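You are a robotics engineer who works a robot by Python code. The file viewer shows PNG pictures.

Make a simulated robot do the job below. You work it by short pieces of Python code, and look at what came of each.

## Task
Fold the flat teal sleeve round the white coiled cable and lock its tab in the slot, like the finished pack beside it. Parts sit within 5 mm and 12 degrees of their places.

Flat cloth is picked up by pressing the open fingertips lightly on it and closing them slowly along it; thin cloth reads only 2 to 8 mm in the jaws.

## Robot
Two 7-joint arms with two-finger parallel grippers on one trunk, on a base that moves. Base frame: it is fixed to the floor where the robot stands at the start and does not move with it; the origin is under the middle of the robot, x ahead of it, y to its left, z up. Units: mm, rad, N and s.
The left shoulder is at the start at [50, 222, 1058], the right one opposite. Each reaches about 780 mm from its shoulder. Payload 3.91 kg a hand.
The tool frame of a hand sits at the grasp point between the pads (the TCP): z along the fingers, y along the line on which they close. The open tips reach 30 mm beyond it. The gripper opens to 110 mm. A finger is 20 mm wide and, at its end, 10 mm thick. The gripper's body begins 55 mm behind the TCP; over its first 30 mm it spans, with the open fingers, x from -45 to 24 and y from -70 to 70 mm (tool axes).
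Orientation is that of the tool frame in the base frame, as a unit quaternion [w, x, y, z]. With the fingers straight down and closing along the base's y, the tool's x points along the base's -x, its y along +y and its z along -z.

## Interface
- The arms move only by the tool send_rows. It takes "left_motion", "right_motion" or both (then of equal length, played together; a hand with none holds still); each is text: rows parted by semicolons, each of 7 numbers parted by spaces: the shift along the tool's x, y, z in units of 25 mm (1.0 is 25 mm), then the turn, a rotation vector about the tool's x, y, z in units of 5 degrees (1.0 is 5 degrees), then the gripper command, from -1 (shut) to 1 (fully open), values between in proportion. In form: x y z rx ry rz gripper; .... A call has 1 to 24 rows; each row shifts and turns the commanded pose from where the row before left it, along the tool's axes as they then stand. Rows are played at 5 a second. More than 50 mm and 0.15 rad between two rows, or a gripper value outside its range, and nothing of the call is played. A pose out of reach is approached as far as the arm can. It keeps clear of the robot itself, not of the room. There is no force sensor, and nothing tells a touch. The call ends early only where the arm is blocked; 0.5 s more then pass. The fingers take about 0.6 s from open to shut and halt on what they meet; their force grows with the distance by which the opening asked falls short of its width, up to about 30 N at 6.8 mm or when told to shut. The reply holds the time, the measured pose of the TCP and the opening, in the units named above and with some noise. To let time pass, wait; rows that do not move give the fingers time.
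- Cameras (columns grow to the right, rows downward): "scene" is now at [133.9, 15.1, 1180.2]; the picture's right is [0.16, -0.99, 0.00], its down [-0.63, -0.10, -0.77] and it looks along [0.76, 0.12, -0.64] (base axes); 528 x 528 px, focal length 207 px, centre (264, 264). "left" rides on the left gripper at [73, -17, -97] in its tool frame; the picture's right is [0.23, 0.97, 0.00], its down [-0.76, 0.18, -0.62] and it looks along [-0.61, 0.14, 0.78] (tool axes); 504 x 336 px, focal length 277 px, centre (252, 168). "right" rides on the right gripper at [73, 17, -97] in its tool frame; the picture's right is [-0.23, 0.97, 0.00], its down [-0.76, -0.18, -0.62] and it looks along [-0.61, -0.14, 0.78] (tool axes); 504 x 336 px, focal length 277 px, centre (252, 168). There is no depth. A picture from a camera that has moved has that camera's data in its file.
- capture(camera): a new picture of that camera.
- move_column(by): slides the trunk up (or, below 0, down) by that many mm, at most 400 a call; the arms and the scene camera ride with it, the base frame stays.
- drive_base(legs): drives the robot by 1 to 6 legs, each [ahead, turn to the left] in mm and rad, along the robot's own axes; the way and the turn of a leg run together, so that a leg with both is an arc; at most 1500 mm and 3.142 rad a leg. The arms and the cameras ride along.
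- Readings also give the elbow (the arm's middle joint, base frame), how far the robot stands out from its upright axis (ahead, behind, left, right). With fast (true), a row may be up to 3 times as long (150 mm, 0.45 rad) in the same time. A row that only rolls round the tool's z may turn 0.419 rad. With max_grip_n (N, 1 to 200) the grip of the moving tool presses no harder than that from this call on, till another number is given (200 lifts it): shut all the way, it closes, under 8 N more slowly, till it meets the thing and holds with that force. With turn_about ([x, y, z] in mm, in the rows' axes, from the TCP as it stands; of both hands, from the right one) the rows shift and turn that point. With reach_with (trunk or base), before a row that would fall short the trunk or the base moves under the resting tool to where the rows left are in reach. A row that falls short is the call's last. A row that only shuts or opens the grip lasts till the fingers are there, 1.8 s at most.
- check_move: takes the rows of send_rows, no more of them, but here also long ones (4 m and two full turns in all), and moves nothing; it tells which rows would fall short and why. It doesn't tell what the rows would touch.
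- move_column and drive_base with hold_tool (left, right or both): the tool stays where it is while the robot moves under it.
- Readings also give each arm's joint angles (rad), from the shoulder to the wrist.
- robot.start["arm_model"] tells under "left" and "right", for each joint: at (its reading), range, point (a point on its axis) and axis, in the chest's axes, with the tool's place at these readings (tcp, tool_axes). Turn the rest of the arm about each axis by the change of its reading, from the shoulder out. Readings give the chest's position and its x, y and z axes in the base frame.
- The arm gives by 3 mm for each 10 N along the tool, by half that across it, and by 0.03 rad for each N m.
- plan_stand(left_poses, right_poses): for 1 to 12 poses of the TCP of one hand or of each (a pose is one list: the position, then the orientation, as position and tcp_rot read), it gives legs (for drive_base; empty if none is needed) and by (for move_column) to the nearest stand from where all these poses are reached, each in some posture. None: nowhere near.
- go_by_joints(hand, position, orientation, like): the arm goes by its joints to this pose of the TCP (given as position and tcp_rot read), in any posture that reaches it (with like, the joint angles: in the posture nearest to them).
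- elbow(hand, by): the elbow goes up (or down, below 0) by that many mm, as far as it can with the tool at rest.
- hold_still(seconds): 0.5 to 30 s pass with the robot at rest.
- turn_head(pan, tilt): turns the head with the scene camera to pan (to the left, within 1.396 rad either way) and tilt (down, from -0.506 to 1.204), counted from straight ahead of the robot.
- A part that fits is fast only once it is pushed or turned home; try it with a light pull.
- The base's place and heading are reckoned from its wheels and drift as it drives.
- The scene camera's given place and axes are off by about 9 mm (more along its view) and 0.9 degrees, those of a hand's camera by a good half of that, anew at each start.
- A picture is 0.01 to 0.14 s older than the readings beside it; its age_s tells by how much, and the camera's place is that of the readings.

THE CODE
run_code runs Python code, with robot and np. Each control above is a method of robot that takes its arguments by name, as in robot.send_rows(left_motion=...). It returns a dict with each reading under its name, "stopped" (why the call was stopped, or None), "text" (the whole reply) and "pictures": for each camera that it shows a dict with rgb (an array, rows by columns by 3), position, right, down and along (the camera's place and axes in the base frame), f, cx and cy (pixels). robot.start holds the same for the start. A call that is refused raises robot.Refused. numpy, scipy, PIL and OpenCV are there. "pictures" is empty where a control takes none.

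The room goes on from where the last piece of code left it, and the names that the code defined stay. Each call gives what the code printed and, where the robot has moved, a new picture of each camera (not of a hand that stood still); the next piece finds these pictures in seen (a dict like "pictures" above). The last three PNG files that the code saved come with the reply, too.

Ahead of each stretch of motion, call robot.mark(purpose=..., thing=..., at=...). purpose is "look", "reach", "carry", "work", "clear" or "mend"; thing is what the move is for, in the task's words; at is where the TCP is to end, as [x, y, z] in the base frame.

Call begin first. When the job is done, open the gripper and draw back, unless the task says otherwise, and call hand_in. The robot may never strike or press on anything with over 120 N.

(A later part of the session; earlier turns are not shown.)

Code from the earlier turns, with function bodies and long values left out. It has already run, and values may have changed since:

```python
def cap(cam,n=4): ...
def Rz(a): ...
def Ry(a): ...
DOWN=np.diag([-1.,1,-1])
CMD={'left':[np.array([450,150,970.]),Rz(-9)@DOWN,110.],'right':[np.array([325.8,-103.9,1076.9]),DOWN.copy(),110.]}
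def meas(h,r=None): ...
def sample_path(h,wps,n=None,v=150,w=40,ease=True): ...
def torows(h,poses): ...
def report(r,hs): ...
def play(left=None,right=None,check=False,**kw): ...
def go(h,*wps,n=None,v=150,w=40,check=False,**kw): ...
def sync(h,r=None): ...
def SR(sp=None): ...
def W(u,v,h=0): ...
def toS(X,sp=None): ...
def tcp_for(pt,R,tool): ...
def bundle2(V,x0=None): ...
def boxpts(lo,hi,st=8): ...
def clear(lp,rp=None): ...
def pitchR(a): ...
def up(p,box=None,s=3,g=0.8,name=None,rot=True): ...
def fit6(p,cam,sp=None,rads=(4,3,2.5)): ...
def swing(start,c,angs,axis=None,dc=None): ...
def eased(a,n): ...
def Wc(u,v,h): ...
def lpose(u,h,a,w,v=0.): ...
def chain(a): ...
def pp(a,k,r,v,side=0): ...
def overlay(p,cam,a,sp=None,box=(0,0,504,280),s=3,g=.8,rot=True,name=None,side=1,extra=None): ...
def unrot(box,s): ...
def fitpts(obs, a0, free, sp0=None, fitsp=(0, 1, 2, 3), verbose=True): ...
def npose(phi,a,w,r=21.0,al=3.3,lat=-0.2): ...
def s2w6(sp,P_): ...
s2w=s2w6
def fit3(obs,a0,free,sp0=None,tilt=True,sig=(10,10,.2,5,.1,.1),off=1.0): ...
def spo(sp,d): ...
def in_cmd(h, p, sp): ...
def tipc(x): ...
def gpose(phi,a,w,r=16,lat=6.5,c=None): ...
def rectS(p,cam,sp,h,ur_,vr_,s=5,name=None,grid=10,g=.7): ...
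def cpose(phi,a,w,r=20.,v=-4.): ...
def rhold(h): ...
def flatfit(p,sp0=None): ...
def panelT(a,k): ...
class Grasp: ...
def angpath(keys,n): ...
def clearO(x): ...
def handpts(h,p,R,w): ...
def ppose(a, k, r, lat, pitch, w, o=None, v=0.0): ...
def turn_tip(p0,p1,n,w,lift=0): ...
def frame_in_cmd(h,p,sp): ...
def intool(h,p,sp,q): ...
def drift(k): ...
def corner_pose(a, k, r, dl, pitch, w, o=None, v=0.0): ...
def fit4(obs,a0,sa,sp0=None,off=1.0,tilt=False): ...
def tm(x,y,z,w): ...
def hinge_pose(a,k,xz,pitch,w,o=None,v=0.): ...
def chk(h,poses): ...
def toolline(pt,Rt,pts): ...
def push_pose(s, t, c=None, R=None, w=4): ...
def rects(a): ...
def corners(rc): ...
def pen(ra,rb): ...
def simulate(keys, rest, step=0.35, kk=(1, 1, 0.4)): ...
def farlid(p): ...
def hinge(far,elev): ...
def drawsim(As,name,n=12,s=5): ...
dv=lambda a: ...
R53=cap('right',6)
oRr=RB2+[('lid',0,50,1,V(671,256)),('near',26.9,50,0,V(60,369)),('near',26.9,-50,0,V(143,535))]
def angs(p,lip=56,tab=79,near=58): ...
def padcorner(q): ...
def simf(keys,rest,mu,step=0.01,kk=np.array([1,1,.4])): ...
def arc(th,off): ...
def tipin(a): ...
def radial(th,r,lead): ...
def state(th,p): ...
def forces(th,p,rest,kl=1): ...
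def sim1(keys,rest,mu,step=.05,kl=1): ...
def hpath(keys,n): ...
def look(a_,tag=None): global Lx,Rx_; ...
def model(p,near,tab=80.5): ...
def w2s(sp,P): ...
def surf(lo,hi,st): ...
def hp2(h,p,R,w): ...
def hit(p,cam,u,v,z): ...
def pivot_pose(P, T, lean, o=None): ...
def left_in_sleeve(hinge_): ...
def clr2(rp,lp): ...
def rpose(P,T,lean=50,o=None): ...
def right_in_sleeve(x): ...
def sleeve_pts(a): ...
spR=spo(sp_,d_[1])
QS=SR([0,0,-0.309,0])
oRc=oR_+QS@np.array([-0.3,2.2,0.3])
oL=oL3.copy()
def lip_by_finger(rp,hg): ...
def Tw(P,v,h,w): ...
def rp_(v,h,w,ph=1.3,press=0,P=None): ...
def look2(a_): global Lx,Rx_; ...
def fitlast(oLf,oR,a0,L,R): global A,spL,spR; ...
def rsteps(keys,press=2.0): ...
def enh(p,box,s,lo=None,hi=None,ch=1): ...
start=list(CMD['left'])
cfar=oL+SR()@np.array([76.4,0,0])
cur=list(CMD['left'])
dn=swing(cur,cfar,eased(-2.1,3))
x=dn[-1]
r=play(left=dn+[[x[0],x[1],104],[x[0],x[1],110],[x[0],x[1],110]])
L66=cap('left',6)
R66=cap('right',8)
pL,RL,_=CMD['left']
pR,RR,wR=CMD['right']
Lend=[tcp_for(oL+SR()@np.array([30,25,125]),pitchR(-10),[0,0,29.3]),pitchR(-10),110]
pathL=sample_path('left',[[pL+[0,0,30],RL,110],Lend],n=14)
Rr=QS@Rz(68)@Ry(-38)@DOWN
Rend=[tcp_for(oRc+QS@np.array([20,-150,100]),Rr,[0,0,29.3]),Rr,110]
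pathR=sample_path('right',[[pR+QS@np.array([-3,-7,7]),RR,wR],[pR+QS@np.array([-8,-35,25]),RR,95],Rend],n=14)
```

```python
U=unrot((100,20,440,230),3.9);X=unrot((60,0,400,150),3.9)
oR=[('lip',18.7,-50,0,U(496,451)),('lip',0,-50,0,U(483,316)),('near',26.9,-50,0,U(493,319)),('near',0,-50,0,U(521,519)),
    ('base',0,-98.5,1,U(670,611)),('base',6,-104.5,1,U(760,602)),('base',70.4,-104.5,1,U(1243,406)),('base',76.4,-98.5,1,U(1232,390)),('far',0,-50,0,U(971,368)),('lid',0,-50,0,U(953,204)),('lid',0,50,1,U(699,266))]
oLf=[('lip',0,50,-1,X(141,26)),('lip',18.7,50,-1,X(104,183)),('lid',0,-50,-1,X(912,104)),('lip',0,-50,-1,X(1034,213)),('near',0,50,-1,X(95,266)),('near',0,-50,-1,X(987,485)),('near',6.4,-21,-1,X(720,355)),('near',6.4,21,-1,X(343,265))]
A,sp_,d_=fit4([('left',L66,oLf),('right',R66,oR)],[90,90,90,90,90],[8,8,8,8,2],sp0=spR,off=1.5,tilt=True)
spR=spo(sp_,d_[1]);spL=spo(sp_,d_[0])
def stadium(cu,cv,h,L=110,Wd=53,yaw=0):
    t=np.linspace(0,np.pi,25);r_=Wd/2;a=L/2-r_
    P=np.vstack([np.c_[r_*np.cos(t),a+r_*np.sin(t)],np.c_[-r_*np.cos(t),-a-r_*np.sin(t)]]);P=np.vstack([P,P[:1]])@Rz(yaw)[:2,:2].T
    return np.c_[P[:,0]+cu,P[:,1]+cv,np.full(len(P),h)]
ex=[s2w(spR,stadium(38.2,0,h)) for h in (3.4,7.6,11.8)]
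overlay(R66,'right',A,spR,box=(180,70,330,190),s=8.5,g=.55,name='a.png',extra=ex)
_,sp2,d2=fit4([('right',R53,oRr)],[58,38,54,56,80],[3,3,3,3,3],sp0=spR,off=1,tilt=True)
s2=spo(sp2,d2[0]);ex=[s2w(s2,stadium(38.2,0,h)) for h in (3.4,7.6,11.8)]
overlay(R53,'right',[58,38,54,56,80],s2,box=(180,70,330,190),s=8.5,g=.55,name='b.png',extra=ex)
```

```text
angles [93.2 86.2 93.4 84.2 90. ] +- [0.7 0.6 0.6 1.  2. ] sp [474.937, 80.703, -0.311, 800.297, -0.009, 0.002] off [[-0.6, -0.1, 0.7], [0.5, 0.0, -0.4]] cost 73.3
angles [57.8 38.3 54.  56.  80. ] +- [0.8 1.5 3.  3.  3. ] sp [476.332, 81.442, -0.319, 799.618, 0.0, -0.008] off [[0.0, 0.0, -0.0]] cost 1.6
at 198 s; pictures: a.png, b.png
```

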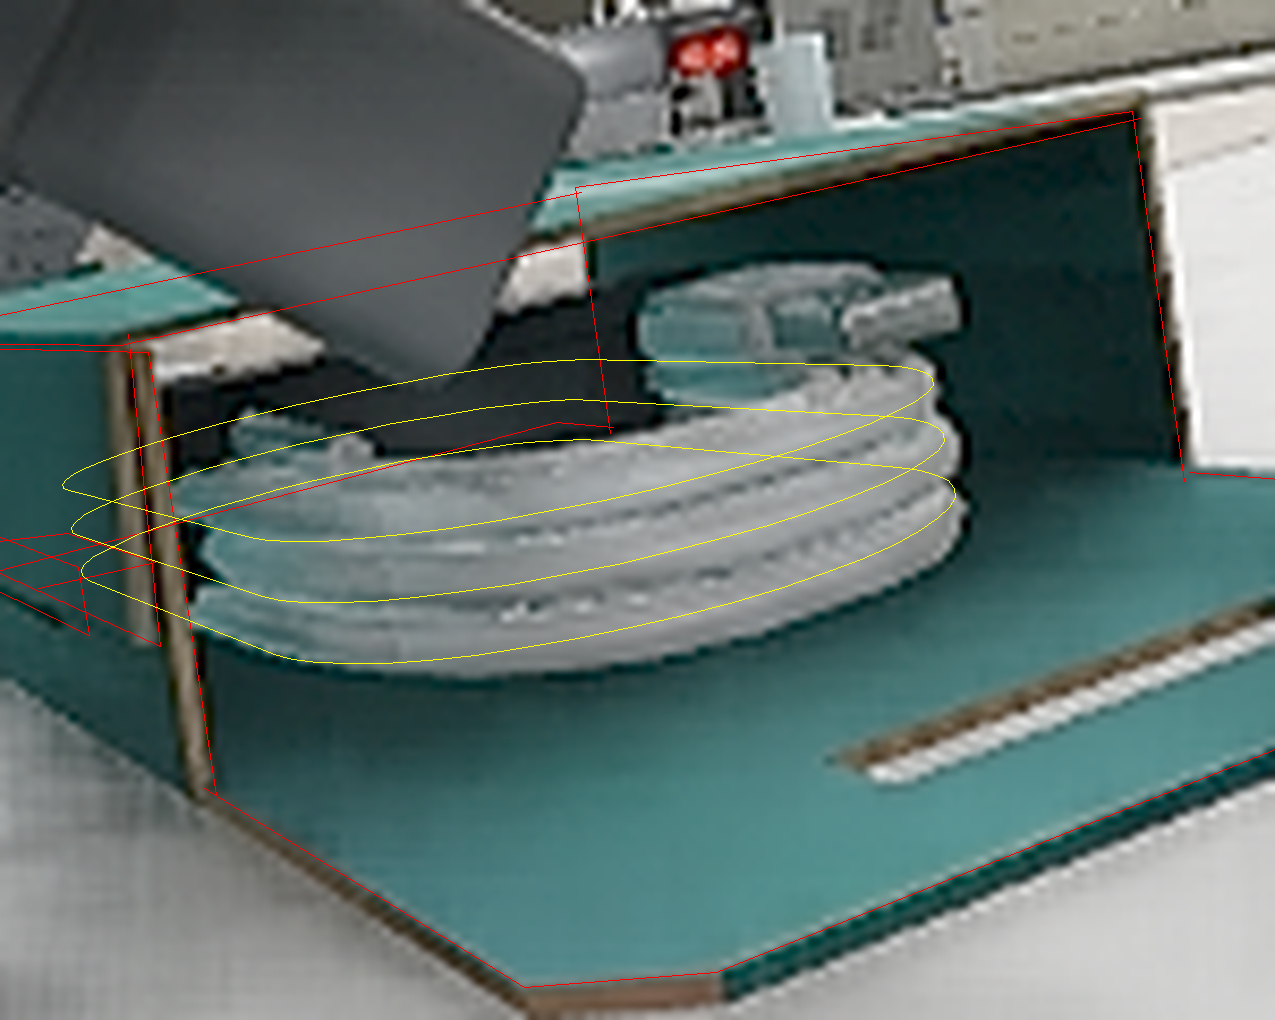

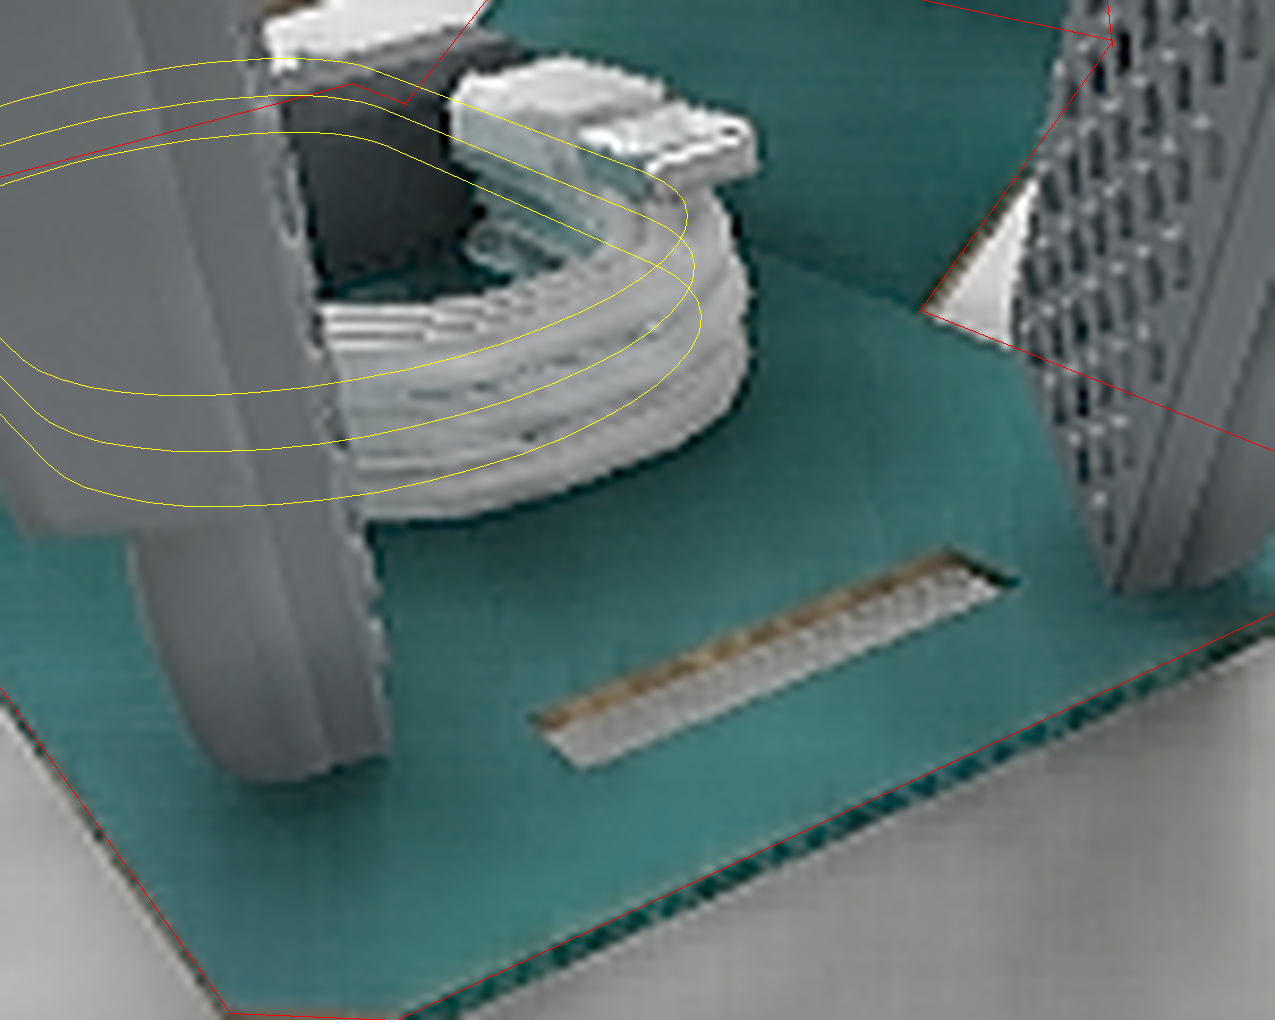

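```python
robot.mark(purpose='clear',thing='the folded teal sleeve',at=Lend[0].round(0).tolist())
r=play(left=pathL,right=pathR)
r=robot.hold_still(seconds=2)
L67=cap('left',8);R67=cap('right',8);S67=cap('scene',6)
up(L67,(0,0,504,260),2.6,.7,'a.png');up(R67,(0,0,504,260),2.6,.7,'b.png');up(S67,(170,250,420,400),5.2,.7,'c.png',rot=False)
```

```text
left at [508.3  94.9 954.3] err [ 0.3 -4.5  0.8] [-0.3  0.1  0. ] w 109.7 q [1.91, 0.84, -1.88, 2.04, 1.6, -1.32, 1.0]
right at [438.  -78.1 922.6] err [-1.1  1.6 -0. ] [ 0.1 -0.1  0.2] w 107.5 q [1.8, 0.63, -1.98, 2.26, -2.13, 0.74, -2.25]
at 203 s; pictures: scene, right, left, a.png, b.png, c.png
```

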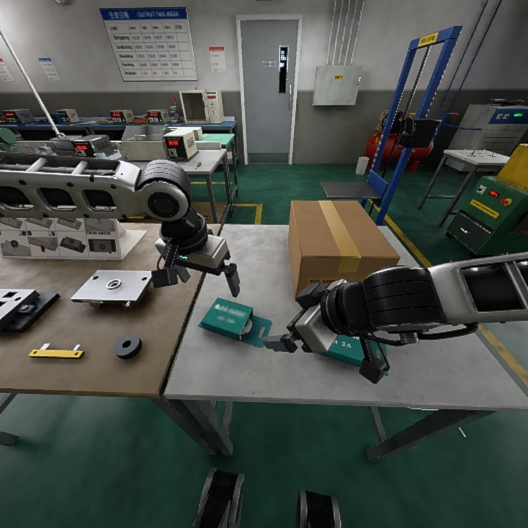

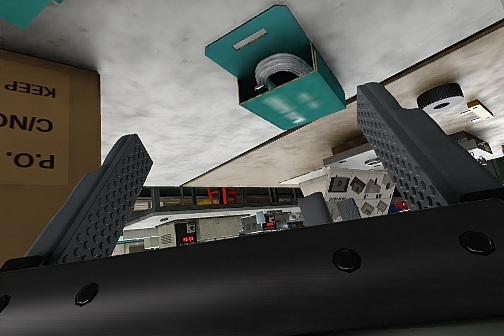

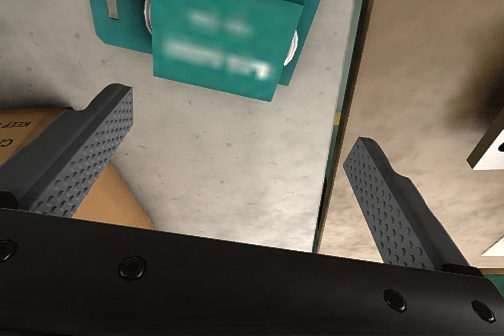

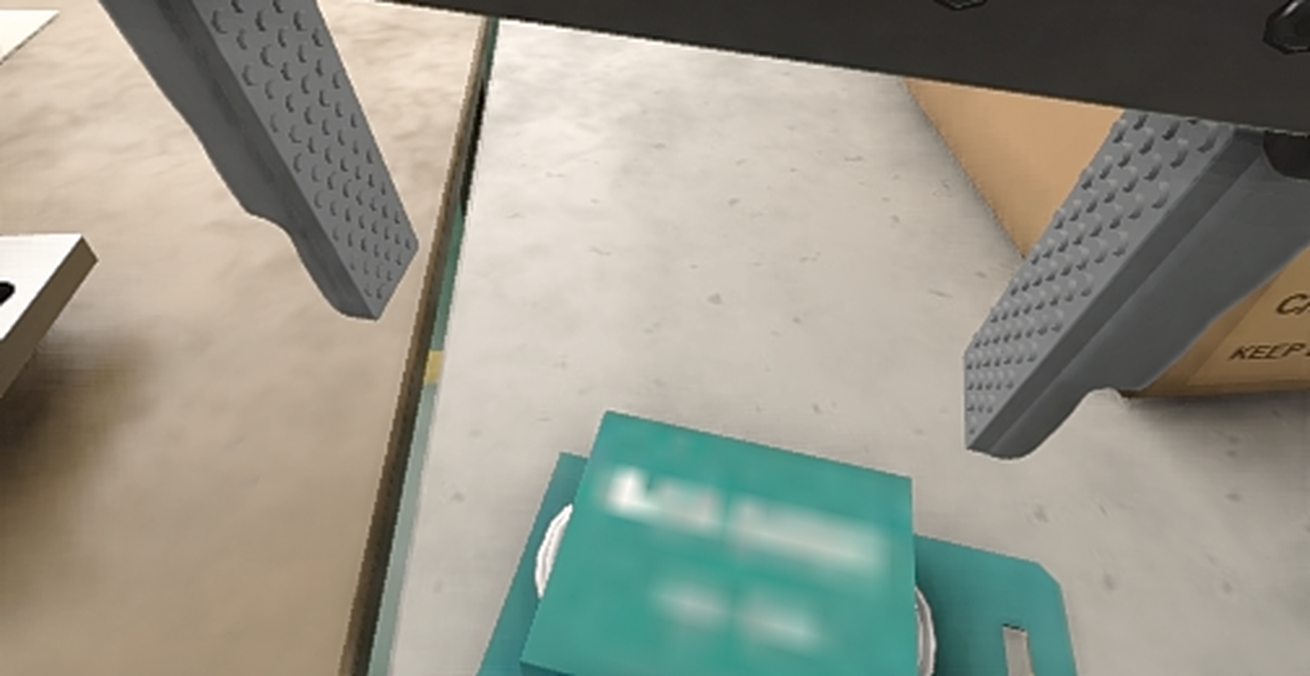

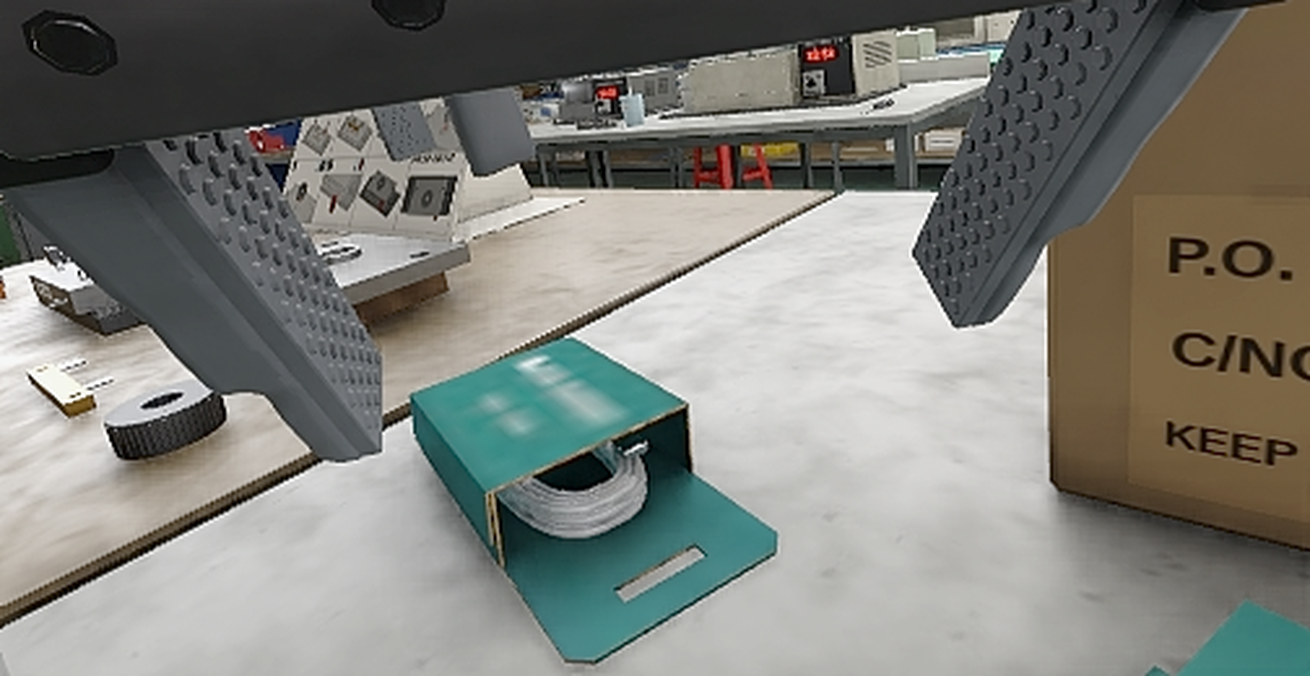

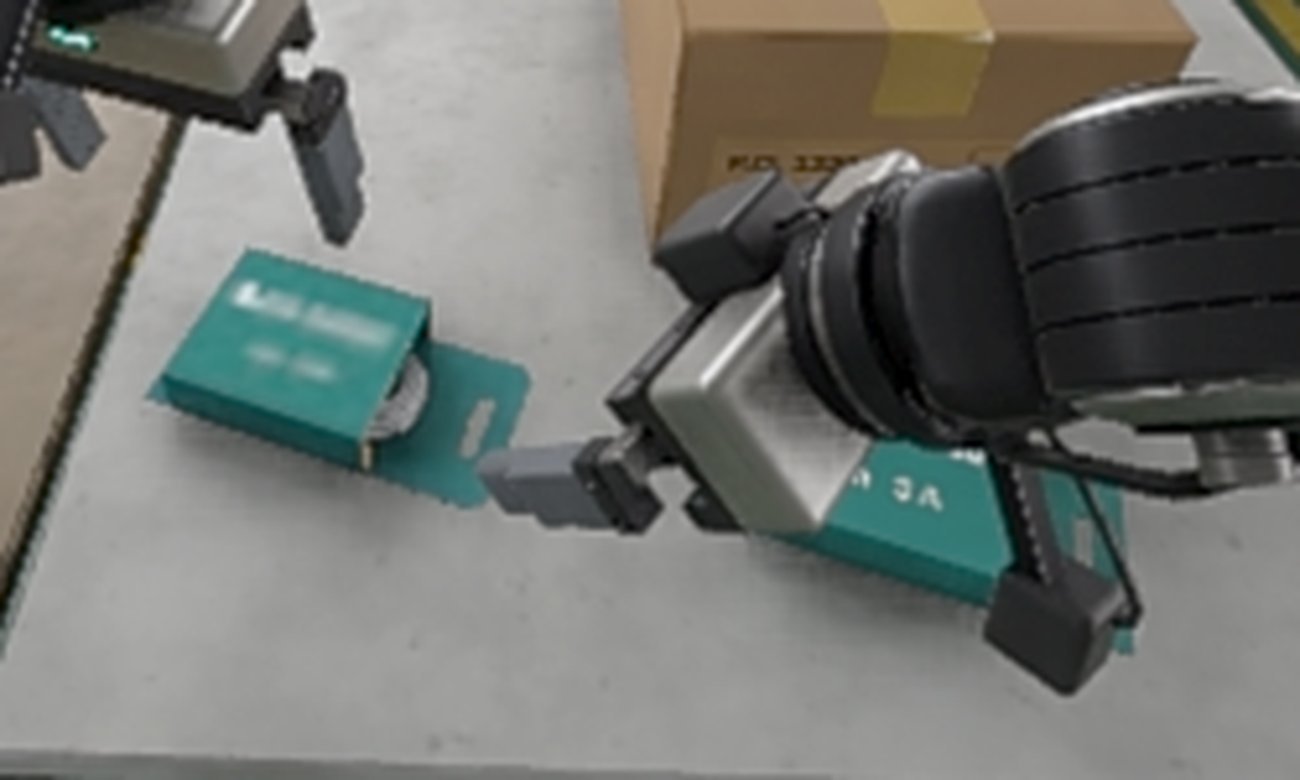

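```python
U=unrot((0,0,504,260),2.6)
o67=[('lid',0,50,-1,U(607,410)),('lid',0,-50,-1,U(911,477)),('lip',0,50,-1,U(522,661)),('base',76.4,66,1,U(560,453)),('base',76.4,-98.5,1,U(1038,562)),('base',70.4,-104.5,1,U(1058,581))]
a_,sp_,d_=fit4([('left',L67,o67)],A,[2,2,2,2,2],sp0=spL,off=1.5)
s7=spo(sp_,d_[0])
rectS(L67,'left',s7,10,(0,90),(-110,75),s=7,name='a.png')
for uv in (U(535,570),U(937,645)):
    print(w2s(s7,hit(L67,'left',*uv,s7[3]+10)).round(1))
```

```text
angles [93.2 85.2 94.6 84.3 90. ] +- [2.  0.9 1.4 2.  2. ] sp [473.995, 80.292, -0.303, 800.685, -0.006, 0.002] off [[-0.0, -0.0, -1.5]] cost 5.8
[[30.4 58.8 10. ]]
[[ 37.8 -61.3  10. ]]
at 203 s; pictures: a.png
```

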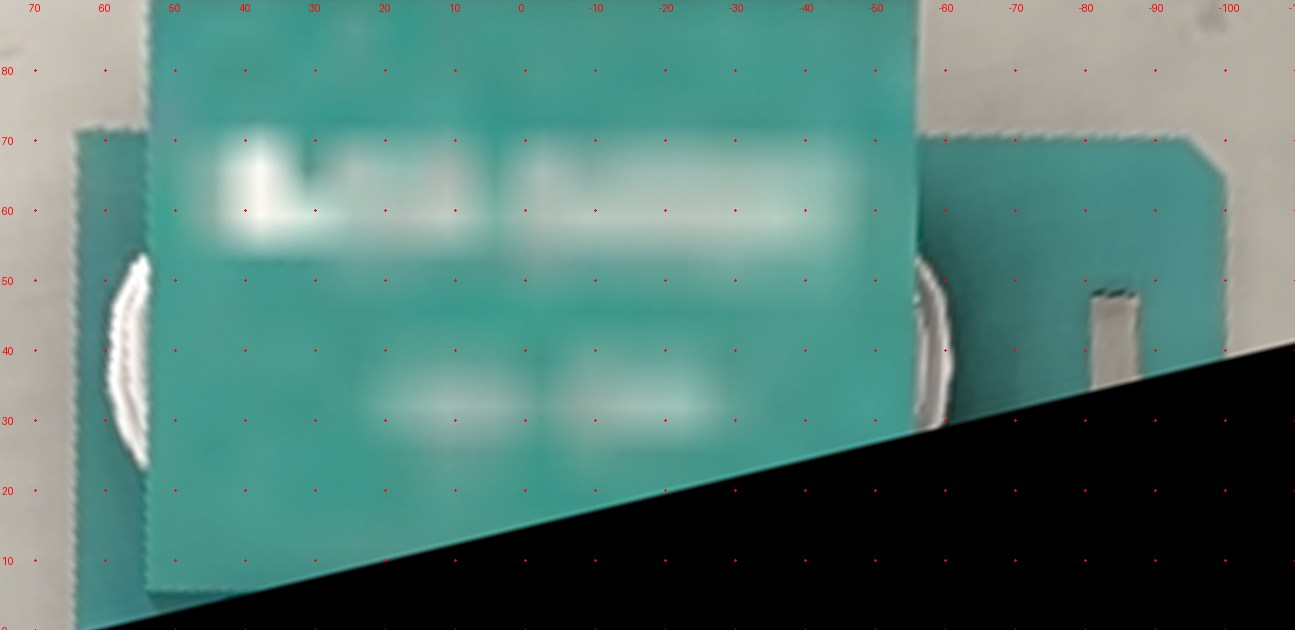

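Request:
hand_in()

```text
Handed in.
```

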